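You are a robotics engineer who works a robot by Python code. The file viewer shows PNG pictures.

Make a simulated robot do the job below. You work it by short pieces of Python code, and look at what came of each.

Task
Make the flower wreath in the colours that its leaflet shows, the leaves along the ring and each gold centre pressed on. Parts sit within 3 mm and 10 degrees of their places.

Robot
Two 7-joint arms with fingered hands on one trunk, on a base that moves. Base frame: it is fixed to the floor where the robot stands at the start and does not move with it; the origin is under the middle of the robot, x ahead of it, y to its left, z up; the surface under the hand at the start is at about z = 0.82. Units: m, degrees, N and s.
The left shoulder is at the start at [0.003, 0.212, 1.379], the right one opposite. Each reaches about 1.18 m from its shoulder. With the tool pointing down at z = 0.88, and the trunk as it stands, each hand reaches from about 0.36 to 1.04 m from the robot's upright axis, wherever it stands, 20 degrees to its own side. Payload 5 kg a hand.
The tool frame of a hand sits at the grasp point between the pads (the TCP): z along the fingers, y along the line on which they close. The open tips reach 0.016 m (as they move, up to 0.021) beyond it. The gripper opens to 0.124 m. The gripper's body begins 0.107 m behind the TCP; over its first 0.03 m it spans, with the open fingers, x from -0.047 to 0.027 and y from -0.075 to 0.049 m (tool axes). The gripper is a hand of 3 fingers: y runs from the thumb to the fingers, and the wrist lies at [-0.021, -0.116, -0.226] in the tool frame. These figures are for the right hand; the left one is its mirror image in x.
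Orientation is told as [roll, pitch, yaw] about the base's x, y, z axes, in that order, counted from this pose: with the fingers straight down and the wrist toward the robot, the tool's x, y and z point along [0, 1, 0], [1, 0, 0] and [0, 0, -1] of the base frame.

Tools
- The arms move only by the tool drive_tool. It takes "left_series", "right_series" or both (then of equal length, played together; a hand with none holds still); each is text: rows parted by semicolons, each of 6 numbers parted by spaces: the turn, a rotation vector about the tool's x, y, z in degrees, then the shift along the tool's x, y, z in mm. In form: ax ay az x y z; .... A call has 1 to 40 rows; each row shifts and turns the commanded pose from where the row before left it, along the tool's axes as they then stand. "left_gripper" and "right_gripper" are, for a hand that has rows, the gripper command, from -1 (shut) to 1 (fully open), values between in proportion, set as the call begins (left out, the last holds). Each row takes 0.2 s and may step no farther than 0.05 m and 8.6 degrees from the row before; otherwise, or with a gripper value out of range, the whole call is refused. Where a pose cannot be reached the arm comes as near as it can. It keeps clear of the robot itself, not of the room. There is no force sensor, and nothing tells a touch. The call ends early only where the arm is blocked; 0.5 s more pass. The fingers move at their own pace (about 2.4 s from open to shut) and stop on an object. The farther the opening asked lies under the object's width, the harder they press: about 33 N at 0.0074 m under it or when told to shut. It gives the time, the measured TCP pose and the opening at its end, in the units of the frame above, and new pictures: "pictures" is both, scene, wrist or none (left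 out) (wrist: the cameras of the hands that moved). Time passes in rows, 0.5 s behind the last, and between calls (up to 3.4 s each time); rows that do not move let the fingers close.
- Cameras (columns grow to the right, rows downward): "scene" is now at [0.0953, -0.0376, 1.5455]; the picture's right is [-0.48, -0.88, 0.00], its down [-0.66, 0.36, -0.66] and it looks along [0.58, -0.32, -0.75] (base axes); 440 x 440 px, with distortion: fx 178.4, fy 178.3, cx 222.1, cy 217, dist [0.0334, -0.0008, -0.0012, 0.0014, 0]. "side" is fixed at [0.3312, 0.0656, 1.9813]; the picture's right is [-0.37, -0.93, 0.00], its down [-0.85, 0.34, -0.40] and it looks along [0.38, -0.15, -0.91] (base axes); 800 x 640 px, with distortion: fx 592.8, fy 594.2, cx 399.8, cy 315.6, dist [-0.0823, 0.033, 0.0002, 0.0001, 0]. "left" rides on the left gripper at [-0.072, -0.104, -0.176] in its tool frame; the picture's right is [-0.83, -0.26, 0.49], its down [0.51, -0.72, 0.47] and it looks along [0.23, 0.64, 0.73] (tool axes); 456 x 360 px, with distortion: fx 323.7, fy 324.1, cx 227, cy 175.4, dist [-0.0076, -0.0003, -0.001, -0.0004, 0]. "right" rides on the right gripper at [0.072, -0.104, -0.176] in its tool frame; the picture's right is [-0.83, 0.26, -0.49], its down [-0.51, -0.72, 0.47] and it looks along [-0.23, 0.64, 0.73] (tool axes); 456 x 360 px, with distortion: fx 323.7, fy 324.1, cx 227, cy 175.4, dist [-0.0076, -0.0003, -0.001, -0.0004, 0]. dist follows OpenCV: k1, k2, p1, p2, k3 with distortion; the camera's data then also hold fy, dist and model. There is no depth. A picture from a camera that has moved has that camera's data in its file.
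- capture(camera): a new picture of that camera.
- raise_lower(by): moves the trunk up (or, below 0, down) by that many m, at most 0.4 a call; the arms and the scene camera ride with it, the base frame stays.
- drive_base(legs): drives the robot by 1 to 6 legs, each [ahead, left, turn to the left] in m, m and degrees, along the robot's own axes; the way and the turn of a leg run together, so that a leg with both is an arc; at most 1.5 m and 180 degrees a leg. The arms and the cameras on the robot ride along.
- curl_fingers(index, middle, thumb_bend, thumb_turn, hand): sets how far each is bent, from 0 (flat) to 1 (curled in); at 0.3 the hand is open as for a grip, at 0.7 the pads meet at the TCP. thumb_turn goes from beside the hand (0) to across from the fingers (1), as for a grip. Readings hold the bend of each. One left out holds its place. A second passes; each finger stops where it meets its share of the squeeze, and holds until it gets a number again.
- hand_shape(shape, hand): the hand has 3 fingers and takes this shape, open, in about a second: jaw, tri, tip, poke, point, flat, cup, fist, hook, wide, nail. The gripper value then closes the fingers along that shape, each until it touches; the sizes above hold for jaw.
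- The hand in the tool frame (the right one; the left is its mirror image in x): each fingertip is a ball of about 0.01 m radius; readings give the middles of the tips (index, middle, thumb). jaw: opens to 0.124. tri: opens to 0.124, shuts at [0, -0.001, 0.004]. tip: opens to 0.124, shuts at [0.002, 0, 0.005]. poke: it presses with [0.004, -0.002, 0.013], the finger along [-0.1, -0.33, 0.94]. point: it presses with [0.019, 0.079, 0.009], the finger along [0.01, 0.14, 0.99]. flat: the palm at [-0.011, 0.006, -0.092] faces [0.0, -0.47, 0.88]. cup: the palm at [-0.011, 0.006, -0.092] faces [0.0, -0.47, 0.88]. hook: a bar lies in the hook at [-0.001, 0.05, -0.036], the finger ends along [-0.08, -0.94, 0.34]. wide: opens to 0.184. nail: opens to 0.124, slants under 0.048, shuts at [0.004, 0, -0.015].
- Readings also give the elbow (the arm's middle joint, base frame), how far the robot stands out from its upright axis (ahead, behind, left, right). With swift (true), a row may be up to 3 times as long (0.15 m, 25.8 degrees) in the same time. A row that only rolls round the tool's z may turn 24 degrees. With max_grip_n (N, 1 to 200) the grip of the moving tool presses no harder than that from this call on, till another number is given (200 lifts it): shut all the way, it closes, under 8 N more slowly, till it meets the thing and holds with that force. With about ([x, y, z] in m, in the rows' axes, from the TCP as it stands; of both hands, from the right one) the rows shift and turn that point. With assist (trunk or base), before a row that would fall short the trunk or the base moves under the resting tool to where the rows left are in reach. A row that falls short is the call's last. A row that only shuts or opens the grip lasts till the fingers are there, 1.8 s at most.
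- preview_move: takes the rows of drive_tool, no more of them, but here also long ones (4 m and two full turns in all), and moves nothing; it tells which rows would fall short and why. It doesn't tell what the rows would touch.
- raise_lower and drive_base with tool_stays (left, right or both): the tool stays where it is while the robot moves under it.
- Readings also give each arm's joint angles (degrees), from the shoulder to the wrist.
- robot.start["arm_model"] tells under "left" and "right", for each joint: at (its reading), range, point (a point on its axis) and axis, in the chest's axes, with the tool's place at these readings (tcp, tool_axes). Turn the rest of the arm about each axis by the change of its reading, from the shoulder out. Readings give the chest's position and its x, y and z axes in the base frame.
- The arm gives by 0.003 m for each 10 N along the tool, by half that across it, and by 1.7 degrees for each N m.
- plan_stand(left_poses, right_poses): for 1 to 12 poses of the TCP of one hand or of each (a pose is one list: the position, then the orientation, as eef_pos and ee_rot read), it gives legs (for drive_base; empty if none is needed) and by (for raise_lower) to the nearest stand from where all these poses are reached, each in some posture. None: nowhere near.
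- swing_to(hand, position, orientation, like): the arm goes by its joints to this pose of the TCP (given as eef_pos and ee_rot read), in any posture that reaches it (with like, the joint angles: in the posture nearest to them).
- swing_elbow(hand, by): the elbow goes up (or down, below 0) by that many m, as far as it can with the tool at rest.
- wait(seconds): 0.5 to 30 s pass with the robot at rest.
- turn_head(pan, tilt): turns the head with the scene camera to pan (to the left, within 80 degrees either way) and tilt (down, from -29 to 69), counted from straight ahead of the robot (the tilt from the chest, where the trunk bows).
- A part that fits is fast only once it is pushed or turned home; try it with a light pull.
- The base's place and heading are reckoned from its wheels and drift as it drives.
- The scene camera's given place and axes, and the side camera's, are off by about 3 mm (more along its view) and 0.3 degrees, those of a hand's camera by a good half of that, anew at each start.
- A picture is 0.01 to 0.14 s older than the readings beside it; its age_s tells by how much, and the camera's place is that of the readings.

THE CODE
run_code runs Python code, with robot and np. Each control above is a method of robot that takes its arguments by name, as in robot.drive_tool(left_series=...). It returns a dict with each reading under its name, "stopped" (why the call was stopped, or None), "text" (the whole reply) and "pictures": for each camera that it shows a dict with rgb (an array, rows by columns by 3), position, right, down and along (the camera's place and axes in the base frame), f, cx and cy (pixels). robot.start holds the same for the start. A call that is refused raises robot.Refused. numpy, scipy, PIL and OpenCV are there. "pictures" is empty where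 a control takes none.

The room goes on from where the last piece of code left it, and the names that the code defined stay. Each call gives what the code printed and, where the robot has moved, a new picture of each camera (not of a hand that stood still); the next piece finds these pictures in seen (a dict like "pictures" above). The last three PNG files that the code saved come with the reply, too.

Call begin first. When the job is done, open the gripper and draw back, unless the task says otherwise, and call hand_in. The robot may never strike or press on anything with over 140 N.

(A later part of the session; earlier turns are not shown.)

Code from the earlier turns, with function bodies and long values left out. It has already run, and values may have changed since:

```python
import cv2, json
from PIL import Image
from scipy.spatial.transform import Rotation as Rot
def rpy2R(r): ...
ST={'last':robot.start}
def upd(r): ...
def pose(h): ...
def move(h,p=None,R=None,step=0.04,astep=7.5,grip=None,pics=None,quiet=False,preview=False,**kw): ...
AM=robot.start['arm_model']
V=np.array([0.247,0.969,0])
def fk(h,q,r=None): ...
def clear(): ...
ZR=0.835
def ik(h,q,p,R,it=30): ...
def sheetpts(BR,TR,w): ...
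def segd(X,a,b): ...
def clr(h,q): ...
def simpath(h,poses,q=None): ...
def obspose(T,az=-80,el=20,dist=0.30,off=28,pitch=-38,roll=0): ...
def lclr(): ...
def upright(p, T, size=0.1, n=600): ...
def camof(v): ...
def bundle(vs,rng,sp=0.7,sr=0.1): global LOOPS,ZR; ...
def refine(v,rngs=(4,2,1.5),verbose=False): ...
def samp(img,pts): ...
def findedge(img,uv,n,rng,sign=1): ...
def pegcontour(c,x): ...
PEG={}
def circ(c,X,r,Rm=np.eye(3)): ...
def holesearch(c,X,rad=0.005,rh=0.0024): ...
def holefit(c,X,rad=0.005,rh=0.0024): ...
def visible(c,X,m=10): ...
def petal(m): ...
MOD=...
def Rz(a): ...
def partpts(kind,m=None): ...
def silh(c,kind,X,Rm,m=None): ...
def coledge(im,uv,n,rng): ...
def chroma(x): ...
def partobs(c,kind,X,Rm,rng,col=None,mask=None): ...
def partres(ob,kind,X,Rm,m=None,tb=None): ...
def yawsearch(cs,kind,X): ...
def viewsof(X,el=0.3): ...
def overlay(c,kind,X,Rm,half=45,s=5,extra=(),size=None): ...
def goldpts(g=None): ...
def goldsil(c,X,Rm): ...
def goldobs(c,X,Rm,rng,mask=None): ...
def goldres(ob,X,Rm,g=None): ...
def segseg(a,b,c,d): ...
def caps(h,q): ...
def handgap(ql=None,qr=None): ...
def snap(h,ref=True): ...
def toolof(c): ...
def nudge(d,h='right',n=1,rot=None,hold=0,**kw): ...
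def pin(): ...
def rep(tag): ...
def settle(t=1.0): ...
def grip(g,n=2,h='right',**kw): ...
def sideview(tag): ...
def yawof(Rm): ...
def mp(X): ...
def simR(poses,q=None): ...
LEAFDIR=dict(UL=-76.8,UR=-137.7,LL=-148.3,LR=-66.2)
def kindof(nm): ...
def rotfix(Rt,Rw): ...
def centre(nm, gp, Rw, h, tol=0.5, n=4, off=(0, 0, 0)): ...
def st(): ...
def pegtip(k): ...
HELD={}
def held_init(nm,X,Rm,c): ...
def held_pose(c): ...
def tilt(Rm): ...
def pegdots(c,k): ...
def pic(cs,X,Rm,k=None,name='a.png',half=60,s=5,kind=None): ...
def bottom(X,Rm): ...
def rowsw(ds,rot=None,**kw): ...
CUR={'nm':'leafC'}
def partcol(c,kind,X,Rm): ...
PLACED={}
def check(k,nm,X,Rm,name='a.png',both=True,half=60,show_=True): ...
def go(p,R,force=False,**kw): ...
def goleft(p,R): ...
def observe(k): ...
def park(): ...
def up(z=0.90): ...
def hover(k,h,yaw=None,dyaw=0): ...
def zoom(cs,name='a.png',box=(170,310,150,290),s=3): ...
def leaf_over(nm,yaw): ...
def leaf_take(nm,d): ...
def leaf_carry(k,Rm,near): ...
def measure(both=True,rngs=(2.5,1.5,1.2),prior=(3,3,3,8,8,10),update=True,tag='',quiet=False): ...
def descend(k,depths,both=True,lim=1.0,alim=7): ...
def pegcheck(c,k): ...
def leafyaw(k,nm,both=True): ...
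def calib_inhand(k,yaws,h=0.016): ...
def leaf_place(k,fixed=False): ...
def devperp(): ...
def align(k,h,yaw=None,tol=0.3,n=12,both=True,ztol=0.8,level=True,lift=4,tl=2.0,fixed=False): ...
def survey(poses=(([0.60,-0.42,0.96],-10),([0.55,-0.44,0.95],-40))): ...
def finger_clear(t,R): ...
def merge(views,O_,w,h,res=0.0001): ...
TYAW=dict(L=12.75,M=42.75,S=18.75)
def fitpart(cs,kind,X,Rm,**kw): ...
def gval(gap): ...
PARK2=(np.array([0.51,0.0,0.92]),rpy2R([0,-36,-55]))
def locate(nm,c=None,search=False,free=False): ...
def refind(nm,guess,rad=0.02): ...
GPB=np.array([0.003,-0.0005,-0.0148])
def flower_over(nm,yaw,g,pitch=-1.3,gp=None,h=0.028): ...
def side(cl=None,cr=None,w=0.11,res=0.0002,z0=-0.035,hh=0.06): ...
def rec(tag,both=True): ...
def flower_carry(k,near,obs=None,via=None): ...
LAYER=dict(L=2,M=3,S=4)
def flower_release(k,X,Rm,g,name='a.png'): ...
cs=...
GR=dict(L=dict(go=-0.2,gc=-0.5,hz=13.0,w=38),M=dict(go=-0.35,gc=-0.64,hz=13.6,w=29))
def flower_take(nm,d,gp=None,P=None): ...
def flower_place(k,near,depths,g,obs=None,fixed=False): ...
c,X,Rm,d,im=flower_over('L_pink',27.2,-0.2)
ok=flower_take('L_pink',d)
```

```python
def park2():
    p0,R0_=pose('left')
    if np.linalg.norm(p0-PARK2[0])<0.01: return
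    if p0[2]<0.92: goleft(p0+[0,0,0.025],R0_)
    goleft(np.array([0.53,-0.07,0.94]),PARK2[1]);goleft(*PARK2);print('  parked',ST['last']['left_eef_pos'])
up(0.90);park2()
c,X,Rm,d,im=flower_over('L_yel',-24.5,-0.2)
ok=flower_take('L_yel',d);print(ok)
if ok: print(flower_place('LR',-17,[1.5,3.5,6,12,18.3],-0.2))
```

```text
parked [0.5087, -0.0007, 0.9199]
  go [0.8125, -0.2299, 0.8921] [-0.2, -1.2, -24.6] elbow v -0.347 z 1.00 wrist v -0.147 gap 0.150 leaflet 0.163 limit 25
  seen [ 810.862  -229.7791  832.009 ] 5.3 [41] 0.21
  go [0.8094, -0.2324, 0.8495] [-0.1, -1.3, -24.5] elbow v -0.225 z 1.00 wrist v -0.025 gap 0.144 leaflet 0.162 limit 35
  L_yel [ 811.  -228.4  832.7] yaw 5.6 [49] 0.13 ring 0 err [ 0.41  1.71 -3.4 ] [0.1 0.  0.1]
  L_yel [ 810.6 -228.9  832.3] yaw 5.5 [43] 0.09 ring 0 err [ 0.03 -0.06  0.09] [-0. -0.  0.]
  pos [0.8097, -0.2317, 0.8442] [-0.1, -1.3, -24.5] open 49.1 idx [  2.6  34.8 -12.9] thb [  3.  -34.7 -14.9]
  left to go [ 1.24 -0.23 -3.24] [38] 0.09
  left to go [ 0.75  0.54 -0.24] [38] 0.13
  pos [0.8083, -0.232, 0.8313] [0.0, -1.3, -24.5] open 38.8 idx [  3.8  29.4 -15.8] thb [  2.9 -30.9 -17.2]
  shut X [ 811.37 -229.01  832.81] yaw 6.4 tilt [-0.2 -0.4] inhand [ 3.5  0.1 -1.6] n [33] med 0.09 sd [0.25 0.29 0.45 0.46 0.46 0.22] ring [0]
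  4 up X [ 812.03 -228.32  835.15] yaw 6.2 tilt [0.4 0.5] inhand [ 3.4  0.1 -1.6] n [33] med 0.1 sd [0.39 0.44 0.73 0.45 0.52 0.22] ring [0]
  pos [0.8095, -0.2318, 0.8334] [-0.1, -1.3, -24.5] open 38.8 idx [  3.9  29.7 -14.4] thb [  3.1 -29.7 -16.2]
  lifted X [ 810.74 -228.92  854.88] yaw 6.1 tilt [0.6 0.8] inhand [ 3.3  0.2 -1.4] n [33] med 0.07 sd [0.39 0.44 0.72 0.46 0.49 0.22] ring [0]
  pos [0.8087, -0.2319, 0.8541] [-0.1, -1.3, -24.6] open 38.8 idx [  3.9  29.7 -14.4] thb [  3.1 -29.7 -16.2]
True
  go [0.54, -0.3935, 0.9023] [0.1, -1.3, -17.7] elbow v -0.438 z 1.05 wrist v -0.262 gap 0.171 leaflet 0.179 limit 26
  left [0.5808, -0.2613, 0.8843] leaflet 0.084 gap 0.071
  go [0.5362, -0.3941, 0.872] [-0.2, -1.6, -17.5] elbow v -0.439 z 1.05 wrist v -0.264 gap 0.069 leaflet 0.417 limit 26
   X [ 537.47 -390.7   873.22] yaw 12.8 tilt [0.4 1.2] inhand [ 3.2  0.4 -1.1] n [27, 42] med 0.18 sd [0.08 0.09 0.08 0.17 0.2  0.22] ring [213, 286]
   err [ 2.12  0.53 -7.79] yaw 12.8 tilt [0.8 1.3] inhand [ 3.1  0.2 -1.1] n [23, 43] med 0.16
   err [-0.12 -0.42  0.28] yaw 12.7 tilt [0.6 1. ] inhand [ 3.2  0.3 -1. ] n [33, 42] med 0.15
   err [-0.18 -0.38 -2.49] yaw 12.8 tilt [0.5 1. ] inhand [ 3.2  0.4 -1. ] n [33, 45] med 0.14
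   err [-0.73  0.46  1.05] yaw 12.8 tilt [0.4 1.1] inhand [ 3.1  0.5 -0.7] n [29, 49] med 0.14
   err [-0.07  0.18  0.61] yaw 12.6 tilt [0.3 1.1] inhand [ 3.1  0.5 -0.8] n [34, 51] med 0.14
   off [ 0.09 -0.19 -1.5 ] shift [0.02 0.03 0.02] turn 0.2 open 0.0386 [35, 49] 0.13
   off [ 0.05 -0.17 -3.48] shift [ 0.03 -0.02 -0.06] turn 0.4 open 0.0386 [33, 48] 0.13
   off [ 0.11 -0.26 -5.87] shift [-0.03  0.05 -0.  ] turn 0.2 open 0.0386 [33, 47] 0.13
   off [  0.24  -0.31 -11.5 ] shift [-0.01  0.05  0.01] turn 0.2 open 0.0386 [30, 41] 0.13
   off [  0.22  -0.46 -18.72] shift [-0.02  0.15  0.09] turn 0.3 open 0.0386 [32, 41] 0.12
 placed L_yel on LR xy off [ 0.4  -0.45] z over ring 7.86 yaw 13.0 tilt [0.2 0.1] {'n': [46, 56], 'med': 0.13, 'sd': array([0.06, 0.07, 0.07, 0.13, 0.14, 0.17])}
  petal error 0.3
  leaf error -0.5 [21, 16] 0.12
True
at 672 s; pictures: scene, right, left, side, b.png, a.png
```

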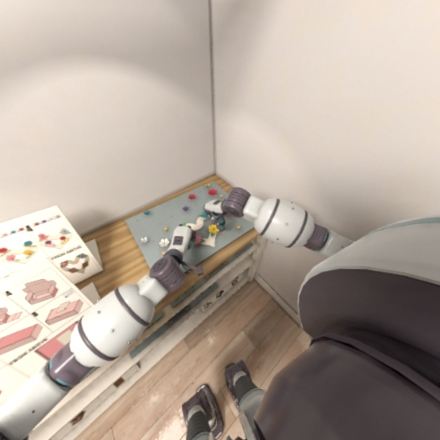

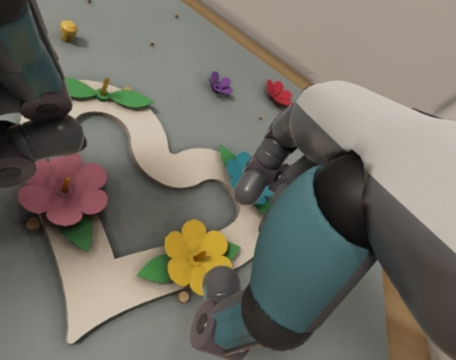

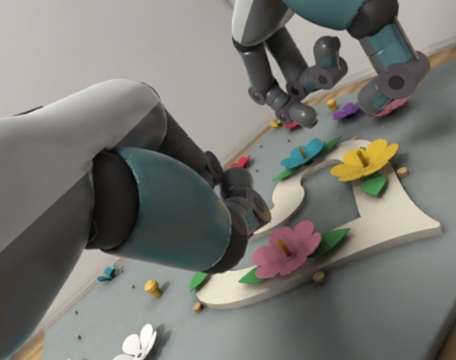

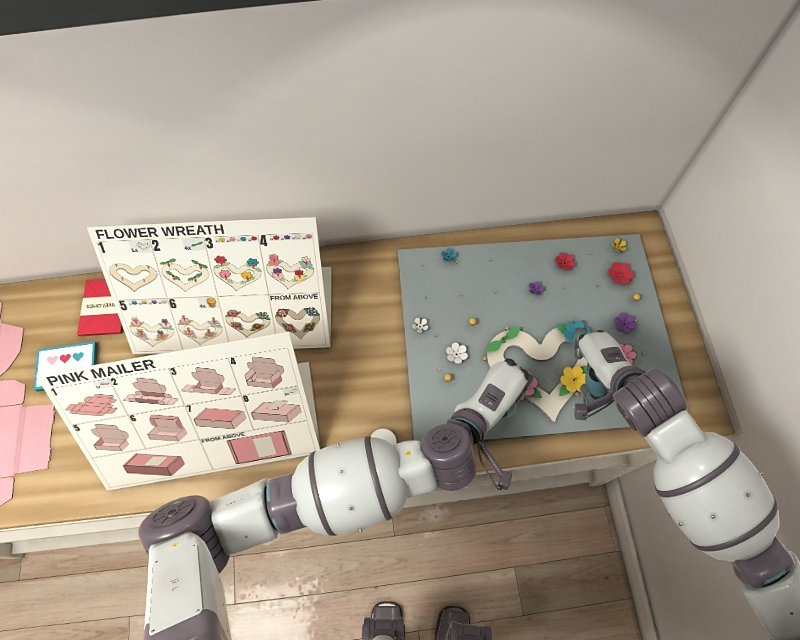

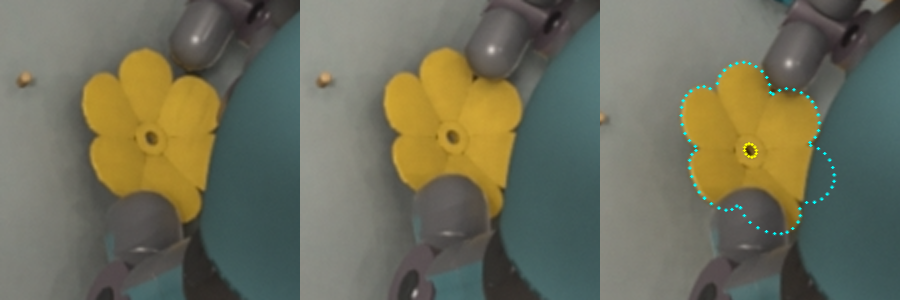

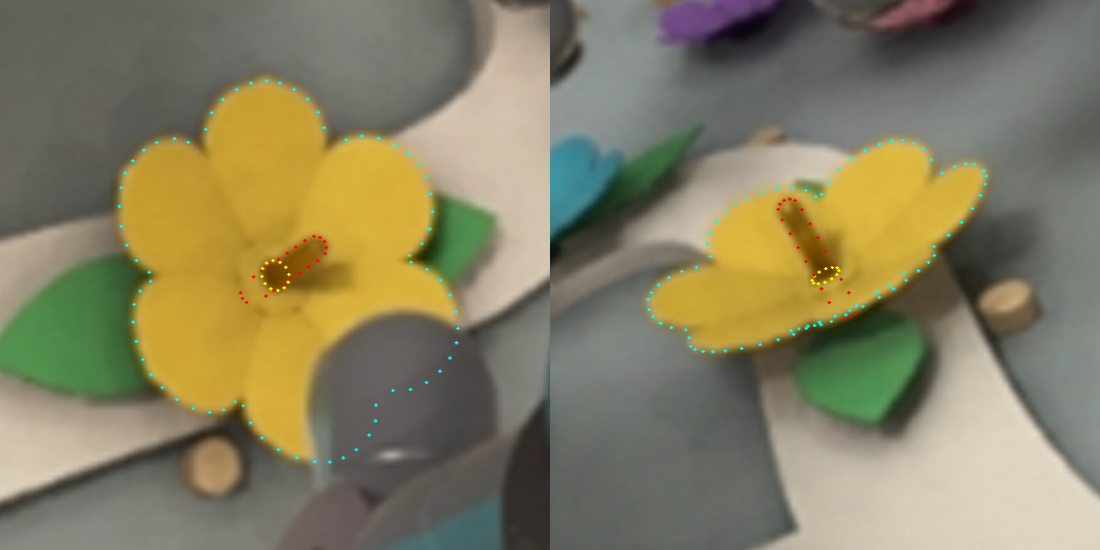

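```python
def reset_elbow(z=0.96):
    go([0.62,-0.38,0.92],-15);e=ST['last']['right_elbow'][2]
    if e>z+0.02: upd(robot.swing_elbow(hand='right',by=float(z-e)))
    print('  ',clear())
up(0.90);park();reset_elbow()
c,X,Rm,d,im=flower_over('L_red',-87.8,-0.2)
ok=flower_take('L_red',d);print(ok)
if ok: print(flower_place('UL',-17,[1.5,3.5,6,12,18.3],-0.2))
```

```text
parked [0.5359, -0.0869, 0.9968]
  go [0.6202, -0.3804, 0.9199] [0.2, 0.3, -15.1] elbow v -0.437 z 1.04 wrist v -0.260 gap 0.152 leaflet 0.374 limit 26
   elbow v -0.282 z 0.957, wrist v -0.236
  go [0.7176, -0.6057, 0.8905] [-0.2, -1.4, -87.7] elbow v -0.276 z 1.03 wrist v -0.303 gap 0.164 leaflet 0.377 limit 28
  seen [ 718.9113 -608.9229  832.0002] 1.7 [37] 0.12
  go [0.7145, -0.6091, 0.8484] [0.2, -1.3, -87.7] elbow v -0.246 z 1.03 wrist v -0.304 gap 0.205 leaflet 0.433 limit 27
  L_red [ 718.2 -607.9  831.7] yaw 1.9 [40] 0.16 ring 0 err [ 1.2   1.35 -3.04] [-0.   0.3 -0.1]
  L_red [ 719.  -607.3  832. ] yaw 1.9 [38] 0.15 ring 0 err [-0.67  0.12 -0.48] [-0.1  0.4 -0.1]
  pos [0.7164, -0.6098, 0.8453] [0.2, -1.3, -87.7] open 49.5 idx [  3.3  35.  -13.2] thb [  2.  -34.9 -14.6]
  left to go [-1.18 -1.05 -4.15] [25] 0.15
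  left to go [0.05 0.38 0.38] [33] 0.11
  pos [0.7168, -0.6094, 0.831] [0.3, -1.4, -87.7] open 39.8 idx [  4.   30.1 -14.9] thb [  3.1 -30.1 -16.9]
  shut X [ 719.36 -609.19  833.92] yaw 2.3 tilt [-0.  -0.5] inhand [ 3.4  0.2 -2.1] n [23] med 0.13 sd [0.17 0.37 0.48 0.43 0.61 0.29] ring [0]
  4 up X [ 719.46 -609.28  834.98] yaw 3.3 tilt [-0.  -0.5] inhand [ 3.6  0.2 -1.9] n [32] med 0.15 sd [0.22 0.55 0.74 0.43 0.6  0.25] ring [0]
  pos [0.7162, -0.6101, 0.8335] [0.3, -1.4, -87.7] open 39.2 idx [  4.   30.1 -14.9] thb [  3.1 -30.1 -16.9]
  lifted X [ 719.25 -608.99  854.61] yaw 3.1 tilt [-0.  -0.2] inhand [ 3.5  0.  -2. ] n [25] med 0.1 sd [0.23 0.61 0.81 0.5  0.64 0.33] ring [0]
  pos [0.7165, -0.609, 0.8527] [0.3, -1.4, -87.7] open 39.2 idx [  4.   30.1 -14.9] thb [  3.1 -30.1 -16.9]
True
  go [0.6726, -0.2994, 0.9007] [0.0, -1.2, -18.2] elbow v -0.265 z 0.96 wrist v -0.285 gap 0.078 leaflet 0.272 limit 27
  left [0.6778, -0.1527, 0.8831] leaflet 0.064 gap 0.077
  go [0.6751, -0.2986, 0.8716] [0.2, -0.9, -18.4] elbow v -0.267 z 0.96 wrist v -0.138 gap 0.061 leaflet 0.271 limit 35
   X [ 674.72 -295.66  872.87] yaw 72.3 tilt [1.4 0.7] inhand [ 3.1  0.6 -1.4] n [25, 37] med 0.09 sd [0.09 0.09 0.09 0.21 0.23 0.21] ring [88, 100]
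   err [-1.95 -0.06 -7.32] yaw 72.2 tilt [1.5 0.7] inhand [ 3.1  0.6 -1.4] n [27, 38] med 0.1
   err [ 1.07 -0.56  0.39] yaw 72.2 tilt [1.5 0.8] inhand [ 3.2  0.6 -1.4] n [27, 35] med 0.1
   err [ 0.15  0.65 -0.65] yaw 72.4 tilt [1.6 0.7] inhand [ 3.2  0.5 -1.5] n [30, 37] med 0.15
   err [ 0.07  0.73 -3.37] yaw 72.3 tilt [1.5 0.8] inhand [ 3.1  0.6 -1.4] n [29, 37] med 0.12
   err [-0.27 -0.34 -0.21] yaw 72.3 tilt [1.5 0.8] inhand [ 3.2  0.6 -1.5] n [25, 34] med 0.09
   err [-0.18 -0.36  0.84] yaw 72.3 tilt [1.5 0.8] inhand [ 3.2  0.6 -1.4] n [25, 41] med 0.1
   err [-0.15  0.65 -0.36] yaw 72.3 tilt [1.5 0.8] inhand [ 3.2  0.6 -1.5] n [27, 40] med 0.11
   err [-0.05  0.77  0.21] yaw 72.3 tilt [1.4 0.8] inhand [ 3.1  0.7 -1.4] n [27, 37] med 0.11
   err [-0.19 -0.7  -0.2 ] yaw 72.2 tilt [1.4 0.7] inhand [ 3.2  0.5 -1.5] n [25, 41] med 0.14
   err [0.44 0.12 0.37] yaw 72.4 tilt [1.4 0.7] inhand [ 3.2  0.5 -1.5] n [23, 41] med 0.13
   err [-0.34 -0.52 -1.21] yaw 72.3 tilt [1.5 0.8] inhand [ 3.1  0.6 -1.4] n [27, 39] med 0.11
   err [-0.42 -0.66  0.91] yaw 72.4 tilt [1.4 0.6] inhand [ 3.2  0.5 -1.6] n [22, 41] med 0.12
   err [-0.08 -0.05 -0.39] yaw 72.3 tilt [1.4 0.8] inhand [ 3.1  0.6 -1.3] n [28, 40] med 0.13
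   off [-0.13  0.14 -1.84] shift [ 0.18 -0.31 -0.45] turn 0.2 open 0.0391 [22, 40] 0.1
   off [-0.06  0.05 -3.2 ] shift [ 0.13 -0.26 -0.29] turn 0.2 open 0.0391 [29, 41] 0.13
   off [ 0.06 -0.04 -6.29] shift [ 0.09 -0.12 -0.2 ] turn 0.3 open 0.0391 [26, 37] 0.13
   off [  0.41  -0.62 -11.96] shift [0.01 0.08 0.19] turn 0.5 open 0.0391 [25, 40] 0.13
   off [ -0.16   0.   -18.42] shift [ 0.04  0.03 -0.1 ] turn 0.3 open 0.0391 [28, 28] 0.15
 placed L_red on UL xy off [ 0.22 -0.28] z over ring 7.80 yaw 72.3 tilt [0.4 0.1] {'n': [36, 59], 'med': 0.11, 'sd': array([0.07, 0.07, 0.07, 0.15, 0.14, 0.17])}
  petal error -0.5
  leaf error 1.2 [14, 15] 0.13
True
at 742 s; pictures: scene, right, left, side, b.png, a.png
```

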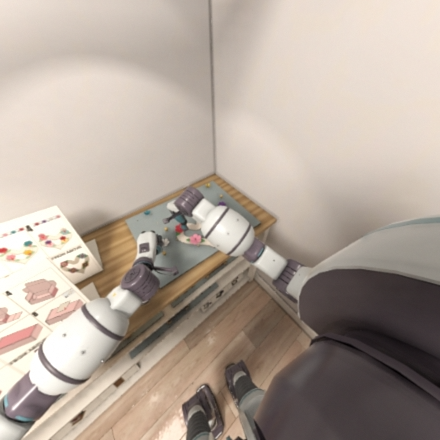

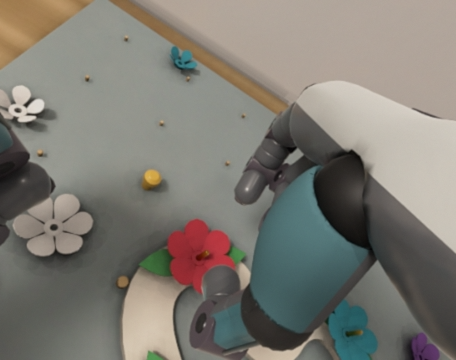

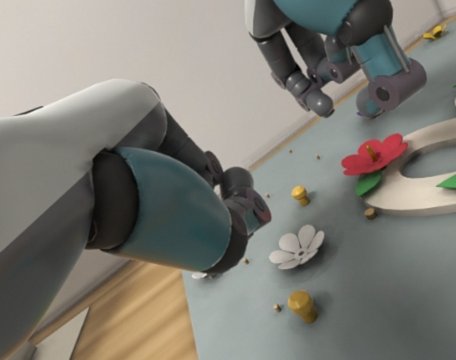

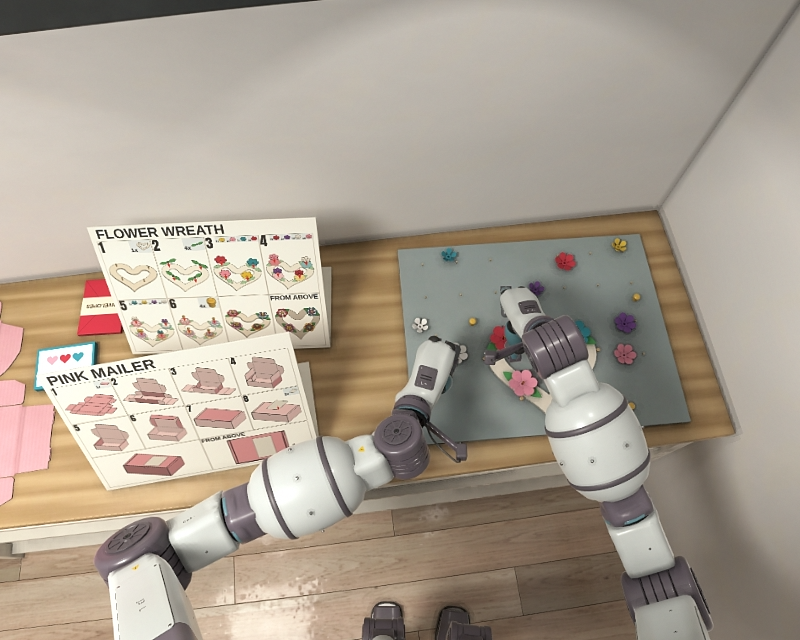

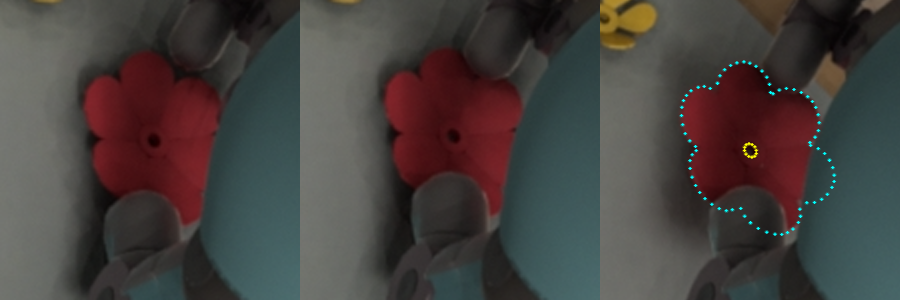

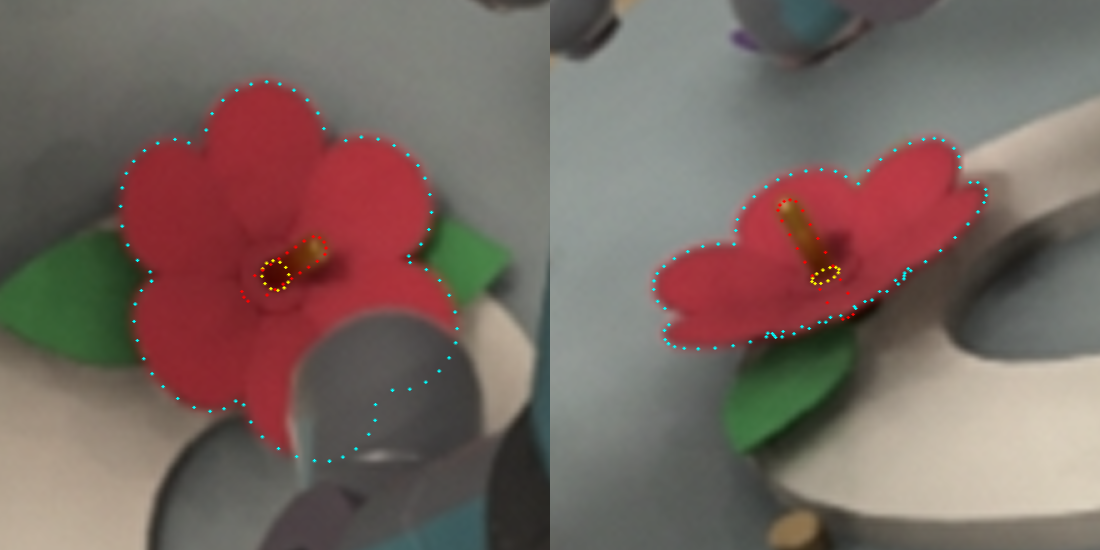

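```python
up(0.90);park()
c,X,Rm,d,im=flower_over('M_red',-38.8,GR['M']['go']);Image.fromarray(im).save('a.png')
ok=flower_take('M_red',d);print(ok)
```

```text
parked [0.5354, -0.0873, 1.0032]
  go [0.7859, -0.5092, 0.8942] [-0.3, -1.4, -38.4] elbow v -0.270 z 1.03 wrist v -0.267 gap 0.096 leaflet 0.281 limit 35
  seen [ 789.7717 -503.6787  831.9925] 51.5 [51] 0.13
  go [0.7907, -0.5077, 0.8481] [0.4, -1.3, -39.0] elbow v -0.268 z 1.02 wrist v -0.268 gap 0.200 leaflet 0.382 limit 38
  M_red [ 790.1 -506.4  832.1] yaw 51.5 [41] 0.16 ring 0 err [-2.02 -1.34 -3.29] [-0.2  0.3  0.1]
  M_red [ 791.8 -504.9  832.1] yaw 51.4 [38] 0.15 ring 0 err [-0.16 -0.02  1.02] [-0.3  0.3  0.1]
  M_red [ 790.4 -504.3  832.3] yaw 51.7 [42] 0.11 ring 0 err [-0.24 -0.14 -0.04] [-0.2  0.2 -0. ]
  pos [0.7887, -0.5091, 0.844] [0.4, -1.3, -39.0] open 40.4 idx [  3.6  29.9 -14.3] thb [  3.4 -30.1 -17.1]
  left to go [ 0.01  0.78 -1.15] [34] 0.17
  left to go [-0.8  -0.07 -1.25] [29] 0.11
  left to go [ 0.22 -1.09 -0.47] [29] 0.16
  pos [0.7876, -0.5074, 0.8314] [0.3, -1.2, -38.9] open 30.8 idx [  3.8  24.7 -14. ] thb [  2.9 -26.4 -16. ]
  shut X [ 791.52 -505.29  832.88] yaw 52.4 tilt [ 0.3 -0.6] inhand [ 3.3  0.2 -0.6] n [34] med 0.13 sd [0.17 0.36 0.45 0.4  0.67 0.27] ring [0]
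  4 up X [ 791.46 -503.96  836.01] yaw 52.0 tilt [ 2.2 -0.7] inhand [ 3.4 -0.1 -0.9] n [33] med 0.19 sd [0.26 0.54 0.72 0.47 0.68 0.3 ] ring [0]
  pos [0.7886, -0.5064, 0.8358] [0.3, -1.2, -38.9] open 30.6 idx [  3.8  24.7 -14. ] thb [  2.9 -26.4 -16. ]
  lifted X [ 789.8  -504.43  855.31] yaw 52.2 tilt [ 3.3 -0.7] inhand [ 3.1 -0.  -0.9] n [32] med 0.11 sd [0.27 0.57 0.74 0.46 0.76 0.26] ring [0]
  pos [0.7876, -0.5082, 0.854] [0.3, -1.2, -38.9] open 30.6 idx [  3.8  24.7 -14. ] thb [  2.9 -26.4 -16. ]
True
at 765 s; pictures: scene, right, left, side, a.png, b.png
```

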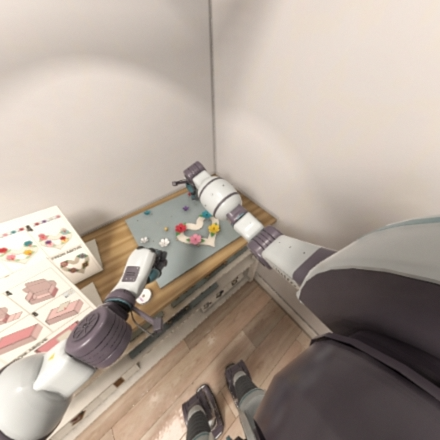

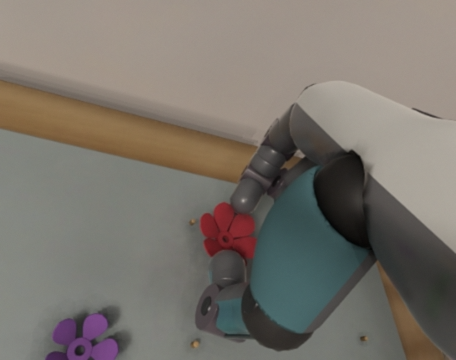

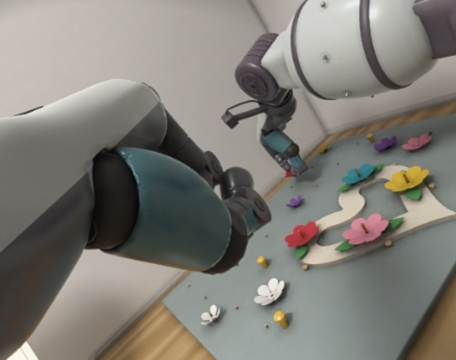

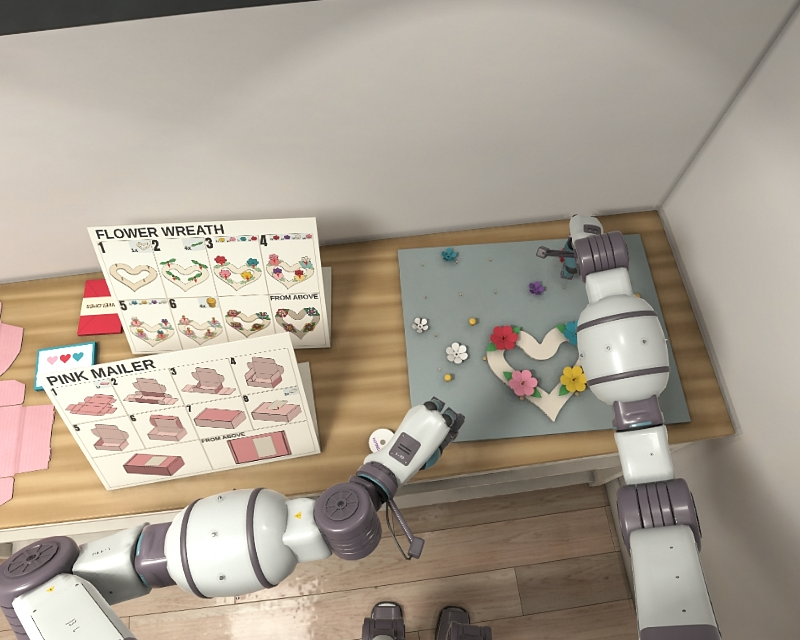

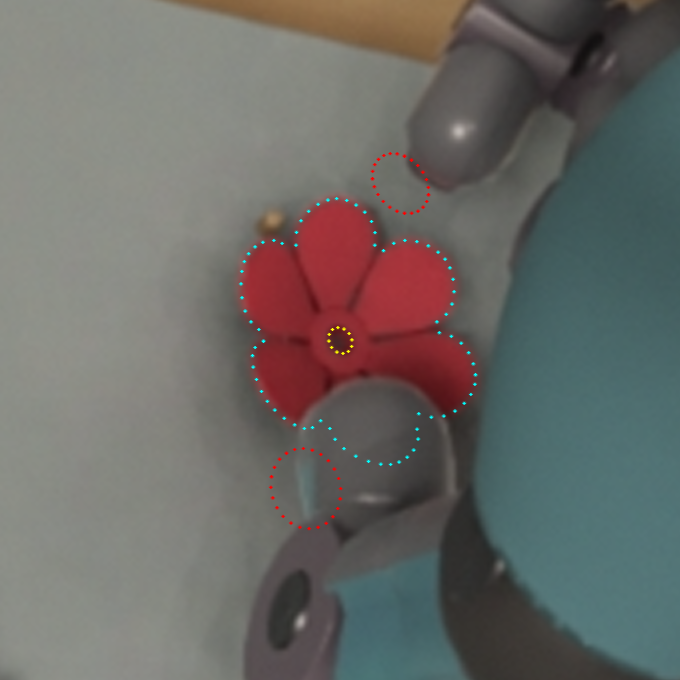

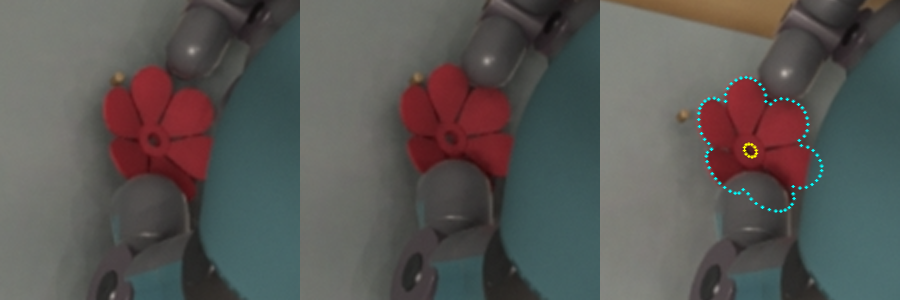

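```python
print(flower_place('LR',13,[1.5,3.5,6,11.3],-0.36))
def below(k,cs=None):
    cs=cs or [snap('right'),snap('left')]
    for nm,(kk,X,Rm) in PLACED.items():
        if kk!=k or nm[0] not in 'LM': continue
        CUR['nm']=nm;X,Rm,inf=fitpart(cs,nm[0],X,Rm,rngs=(3,2,1.5,1.2),prior=(.5,.5,1,3,3,15));PLACED[nm]=(k,X,Rm)
        print('  ',nm,'z %.1f petal error %.1f'%((X[2]-ZR)*1000,(yawof(Rm)-TYAW[nm[0]]+30)%60-30),tilt(Rm).round(1),inf['n'],inf['med'])
below('LR')
```

```text
go [0.5395, -0.3921, 0.8997] [0.2, -1.0, 11.7] elbow v -0.404 z 1.02 wrist v -0.321 gap 0.214 leaflet 0.393 limit 32
  left [0.5802, -0.2618, 0.8827] leaflet 0.084 gap 0.056
  go [0.5382, -0.3924, 0.8728] [0.5, -1.3, 11.7] elbow v -0.408 z 1.02 wrist v -0.321 gap 0.056 leaflet 0.433 limit 32
   X [ 537.98 -390.43  872.95] yaw 103.3 tilt [1.3 2.4] inhand [ 2.8  0.3 -0.3] n [30, 42] med 0.16 sd [0.09 0.07 0.07 0.2  0.21 0.21] ring [147, 212]
   err [ 1.53  0.32 -7.45] yaw 103.2 tilt [1.2 2.4] inhand [ 2.9  0.2 -0.3] n [31, 40] med 0.16
   err [ 0.57  1.38 -1.17] yaw 102.7 tilt [0.2 0.4] inhand [ 2.9  0.1 -0.3] n [31, 41] med 0.18
   err [ 0.18  0.38 -0.49] yaw 102.8 tilt [0.2 0.2] inhand [ 2.8  0.2 -0.1] n [27, 49] med 0.16
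   err [ 0.06  0.34 -3.24] yaw 102.7 tilt [-0.1  0.1] inhand [ 2.8  0.3 -0.1] n [29, 46] med 0.16
   err [ 0.29  0.17 -0.51] yaw 103.2 tilt [-0.  -0.7] inhand [ 3.   0.1 -0.5] n [28, 47] med 0.14
   err [1.05 0.87 0.15] yaw 103.1 tilt [-0.  -0.5] inhand [ 2.9  0.1 -0.4] n [31, 50] med 0.17
   err [ 0.47 -0.22  0.23] yaw 103.2 tilt [-0.3 -0.5] inhand [ 3.1 -0.  -0.6] n [28, 48] med 0.17
   err [-0.   -0.21  0.38] yaw 103.0 tilt [-0.2 -0.3] inhand [ 3.   0.1 -0.5] n [27, 49] med 0.13
   off [ 0.07 -0.07 -1.56] shift [-0.09  0.17  0.42] turn 0.3 open 0.0303 [29, 50] 0.12
   off [ 0.19 -0.09 -3.66] shift [-0.12  0.28  0.43] turn 0.8 open 0.0303 [28, 55] 0.13
   off [ 0.09 -0.07 -5.68] shift [-0.07  0.13  0.2 ] turn 0.7 open 0.0303 [30, 57] 0.14
   off [  0.26  -0.23 -11.63] shift [-0.05  0.38  0.69] turn 0.8 open 0.0303 [23, 54] 0.1
 placed M_red on LR xy off [ 0.33 -0.76] z over ring 11.76 yaw 107.6 tilt [ 0.3 -0. ] {'n': [37, 63], 'med': 0.14, 'sd': array([0.07, 0.07, 0.06, 0.17, 0.2 , 0.2 ])}
  petal error 4.8
  leaf error 0.1 [13, 19] 0.13
True
   L_yel z 8.2 petal error 0.5 [-0.2  0.5] [39, 41] 0.11
   M_red z 11.8 petal error 4.7 [0.5 0.1] [44, 59] 0.14
at 797 s; pictures: scene, right, left, side, a.png
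```

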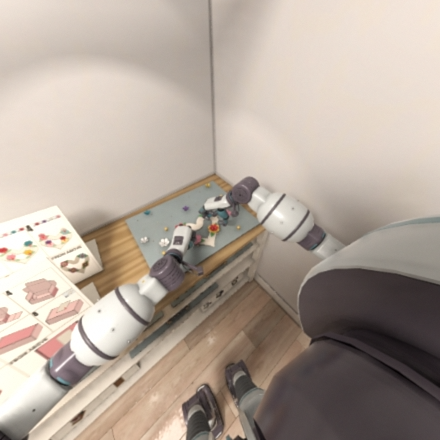

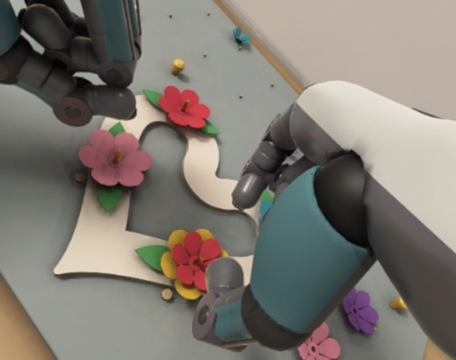

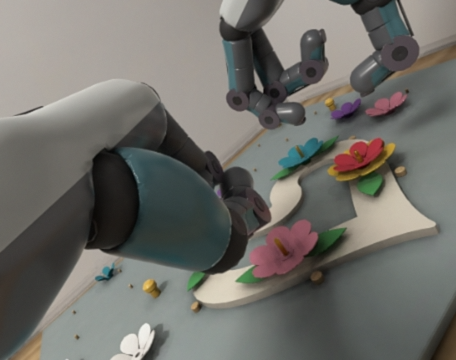

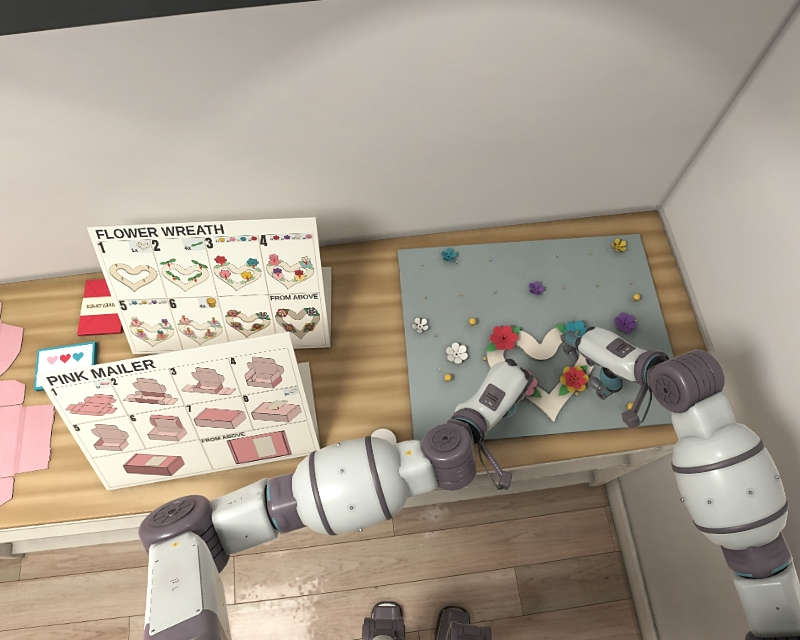

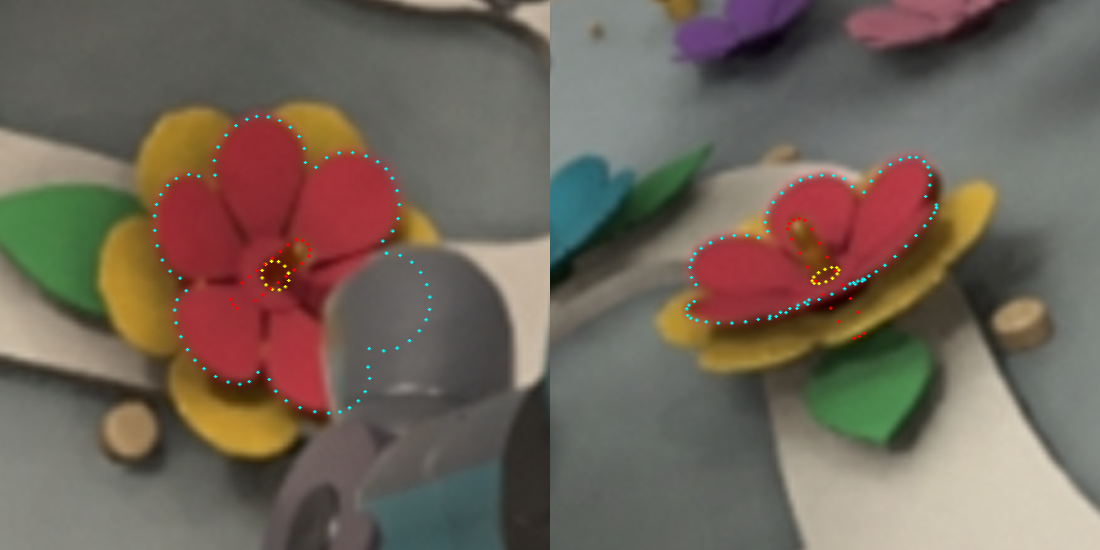

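```python
up(0.90);park();reset_elbow(0.945)
q=simR([([0.612,-0.555,0.89],12),([0.612,-0.555,0.83],12)]);simR([([0.612,-0.555,0.89],17)])
P_=fk('right',q)[0];print(P_[3:]@V)
```

```text
parked [0.5328, -0.0907, 0.9985]
  go [0.621, -0.3791, 0.9193] [0.4, 0.0, -15.3] elbow v -0.403 z 0.99 wrist v -0.321 gap 0.147 leaflet 0.374 limit 32
   elbow v -0.257 z 0.951, wrist v -0.236
[ 0.612 -0.555  0.89 ] 12.0 [ 31.  30.  -4.  84.  53. -77. -36.] min elbow v -0.361 z 1.02 u 0.21 wrist v -0.457 u 0.64 gap 0.166 leaflet 0.550
[ 0.612 -0.555  0.83 ] 12.0 [ 29.  29.  -5.  79.  52. -72. -40.] min elbow v -0.360 z 1.00 u 0.21 wrist v -0.457 u 0.64 gap 0.351 leaflet 0.551
[ 0.612 -0.555  0.89 ] 17.0 [ 32.  31.  -5.  82.  56. -78. -41.] min elbow v -0.366 z 1.02 u 0.22 wrist v -0.465 u 0.64 gap 0.167 leaflet 0.550
[-0.3474 -0.3948 -0.457  -0.4424]
at 802 s; pictures: scene, right, left, side
```

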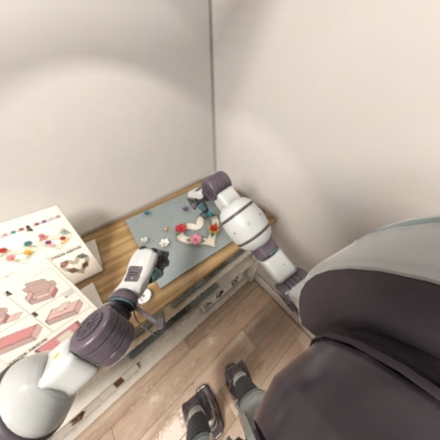

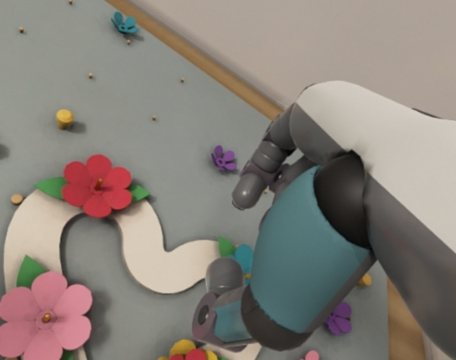

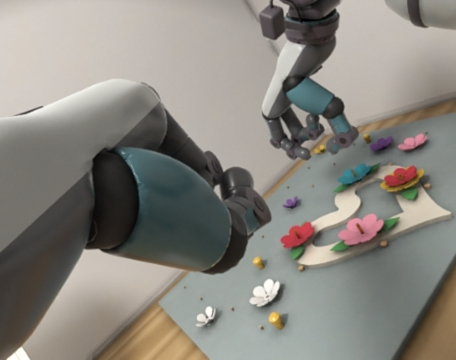

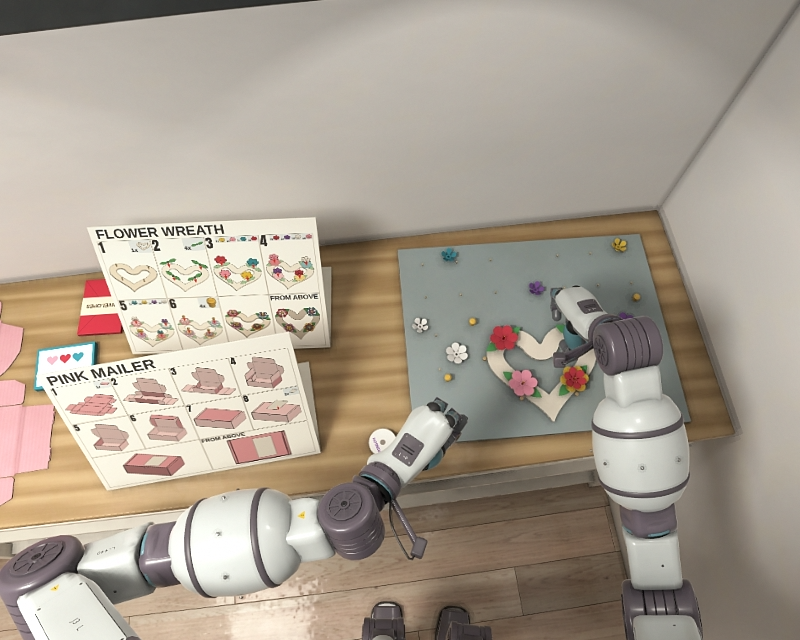

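```python
WV=-0.466
def go(p,R,force=False,**kw):
    R=rpy2R([0,0,R]) if np.ndim(R)==0 else R
    q=np.array(ST['last']['right_joint angles']);_,p0,Ra,_=fk('right',q);rv=Rot.from_matrix(Ra.T@R).as_rotvec();ev=0;hg=9;lf=9;wv=0;lim=9e9
    rg=np.array(AM['right']['range'])
    for s in np.linspace(0,1,12)[1:]:
        q=ik('right',q,p0+(np.array(p)-p0)*s,Ra@Rot.from_rotvec(rv*s).as_matrix());P=fk('right',q)[0]
        ev=min(ev,P[3]@V);wv=min(wv,P[5]@V);hg=min(hg,handgap(None,q));lf=min(lf,clr('right',q)['leaflet']);lim=min(lim,(q-rg[:,0]).min(),(rg[:,1]-q).min())
    msg='elbow v %.3f z %.2f wrist v %.3f gap %.3f leaflet %.3f limit %.0f'%(ev,P[3][2],wv,hg,lf,lim)
    if not force and (ev<-0.45 or wv<WV or hg<0.015 or lf<0.03 or lim<2): raise RuntimeError('unsafe '+msg+str(q.round()))
    r=move('right',p,R,quiet=True,**kw)
    e=np.linalg.norm(np.array(r['right_eef_pos'])-p)
    if ev<-0.42 or wv<-0.43 or hg<0.035: print('  go',r['right_eef_pos'],r['right_ee_rot'],msg)
    if e>0.008: raise RuntimeError('fell short '+r['text'][:300])
    return r
GR['M']['w']=30.5
def flower_place(k,near,depths,g,obs=None,bias=-1.0):
    kind=HELD['kind']
    cs,X,Rm=flower_carry(k,near,obs)
    ok,cs,X,Rm=align(k,0.004,yaw=TYAW[kind]+bias,tol=1.0,ztol=1.2)
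    if ok: ok,cs,X,Rm=align(k,0.0012,yaw=TYAW[kind]+bias)
    if ok: ok,cs,X,Rm=descend(k,depths)
    if ok: flower_release(k,X,Rm,g);below(k)
    else: pic(cs,X,Rm,k,half=65)
    return ok
c,X,Rm,d,im=flower_over('M_pur',14,GR['M']['go'])
ok=flower_take('M_pur',d);print(ok)
if ok: print(flower_place('LL',13,[1.5,3.5,6,11.3],-0.36,obs='LL2'))
```

```text
go [0.616, -0.558, 0.8915] [0.0, -1.5, 13.8] elbow v -0.364 z 1.02 wrist v -0.465 gap 0.167 leaflet 0.395 limit 32
  seen [ 611.0216 -555.5096  831.9949] 47.0 [47] 0.17
  go [0.6104, -0.5581, 0.848] [0.2, -1.0, 14.4] elbow v -0.361 z 1.01 wrist v -0.466 gap 0.359 leaflet 0.551 limit 39
  M_pur [ 611.6 -555.3  831.4] yaw 46.5 [39] 0.22 ring 54 err [ 3.11  0.14 -2.74] [-0.1 -0.5 -0.4]
  M_pur [ 611.  -555.6  832. ] yaw 47.4 [41] 0.13 ring 54 err [-1.37 -0.76  0.48] [0.  0.2 0.1]
  M_pur [ 611.2 -555.5  831.8] yaw 47.3 [40] 0.11 ring 50 err [-0.2   0.02  0.58] [-0.   0.3  0.1]
  pos [0.6146, -0.5592, 0.8443] [0.0, -1.5, 13.7] open 40.9 idx [  3.5  30.6 -15.6] thb [  2.6 -30.8 -16.6]
  left to go [ 0.4  -0.55 -3.6 ] [34] 0.14
  left to go [ 0.22 -0.42 -1.32] [27] 0.13
  left to go [ 0.66 -0.29  0.39] [27] 0.17
  pos [0.6123, -0.5577, 0.8315] [-0.1, -1.6, 13.8] open 32.0 idx [  4.   25.8 -14.6] thb [  2.7 -26.6 -16.3]
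  shut X [ 612.09 -554.62  831.92] yaw 44.9 tilt [3.1 2.3] inhand [ 3.2  0.6 -1.4] n [33] med 0.18 sd [0.38 0.12 0.45 0.67 0.37 0.31] ring [55]
  4 up X [ 611.59 -553.77  835.45] yaw 46.1 tilt [-1.2 -1.3] inhand [ 3.6 -0.4 -1.2] n [34] med 0.24 sd [0.66 0.17 0.79 0.75 0.51 0.35] ring [57]
  pos [0.6135, -0.5574, 0.8343] [-0.2, -1.5, 13.8] open 31.8 idx [  4.   25.4 -15.2] thb [  3.1 -26.1 -17.8]
  lifted X [ 611.35 -554.52  854.55] yaw 46.1 tilt [-0.9 -0.5] inhand [ 3.5 -0.4 -1.3] n [32] med 0.18 sd [0.64 0.16 0.78 0.59 0.47 0.31] ring [57]
  pos [0.6133, -0.5574, 0.8538] [-0.1, -1.4, 13.8] open 31.8 idx [  4.   25.4 -15.2] thb [  2.8 -25.5 -15.7]
True
  go [0.5718, -0.2928, 0.9028] [-0.4, -1.6, 10.6] elbow v -0.357 z 0.94 wrist v -0.441 gap 0.122 leaflet 0.334 limit 27
  left [0.5989, -0.1312, 0.8926] leaflet 0.098 gap 0.09
   X [ 567.84 -287.91  870.72] yaw 42.3 tilt [-0.7  1.5] inhand [ 3.2 -0.  -0.8] n [31, 41] med 0.18 sd [0.09 0.08 0.08 0.27 0.21 0.26] ring [86, 114]
   err [ 2.87 -1.71 -5.3 ] yaw 42.2 tilt [-0.7  1.4] inhand [ 3.3 -0.1 -0.9] n [32, 44] med 0.16
   err [-1.13  0.45 -0.22] yaw 42.3 tilt [-0.1  1.4] inhand [ 3.3 -0.3 -1.1] n [29, 45] med 0.17
   err [-1.11  0.14 -0.13] yaw 42.0 tilt [-0.5  1.6] inhand [ 3.4 -0.3 -1.1] n [29, 52] med 0.16
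   err [0.94 0.54 0.11] yaw 42.1 tilt [-0.9  1. ] inhand [ 3.4 -0.4 -1.2] n [22, 57] med 0.21
   err [-0.64  0.71 -0.24] yaw 42.2 tilt [-0.4  1.4] inhand [ 3.3 -0.2 -1.1] n [28, 55] med 0.21
   err [-0.44  0.52 -3.27] yaw 42.6 tilt [-0.4  0.9] inhand [ 3.5 -0.4 -1.3] n [28, 57] med 0.22
   err [ 0.7  -0.43 -0.34] yaw 43.2 tilt [-0.3  0.7] inhand [ 3.4 -0.5 -1.4] n [32, 53] med 0.2
   err [ 0.83 -0.34 -0.45] yaw 43.3 tilt [-0.7  0.3] inhand [ 3.5 -0.4 -1.3] n [27, 54] med 0.17
   err [-0.55 -0.33  0.31] yaw 41.3 tilt [-0.5  0.3] inhand [ 3.5 -0.3 -1.2] n [28, 60] med 0.19
   err [-0.24  0.32  0.2 ] yaw 41.2 tilt [-0.1  0.1] inhand [ 3.5 -0.3 -1.2] n [29, 50] med 0.18
   err [-0.11  0.33  0.01] yaw 41.0 tilt [-0.   0.4] inhand [ 3.5 -0.3 -1.2] n [30, 51] med 0.19
   off [-0.27  0.43 -1.12] shift [ 0.   -0.05 -0.11] turn 0.2 open 0.0318 [26, 61] 0.14
   off [-0.23  0.41 -3.48] shift [ 0.12  0.01 -0.02] turn 0.3 open 0.0318 [27, 54] 0.18
   off [ 0.37 -0.2  -6.45] shift [ 0.18 -0.06 -0.08] turn 0.6 open 0.0318 [30, 57] 0.16
   off [  0.46  -0.26 -11.33] shift [0.09 0.1  0.15] turn 0.7 open 0.0318 [28, 59] 0.11
 placed M_pur on LL xy off [ 0.29 -0.19] z over ring 11.98 yaw 42.1 tilt [0.3 0.2] {'n': [44, 67], 'med': 0.11, 'sd': array([0.07, 0.07, 0.06, 0.22, 0.18, 0.19])}
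  petal error -0.6
  leaf error 0.8 [16, 24] 0.17
   L_pink z 7.9 petal error 0.2 [-0.2  0.4] [39, 44] 0.18
   M_pur z 12.0 petal error -0.8 [0.6 0.3] [38, 64] 0.13
True
at 861 s; pictures: scene, right, left, side, b.png, a.png
```

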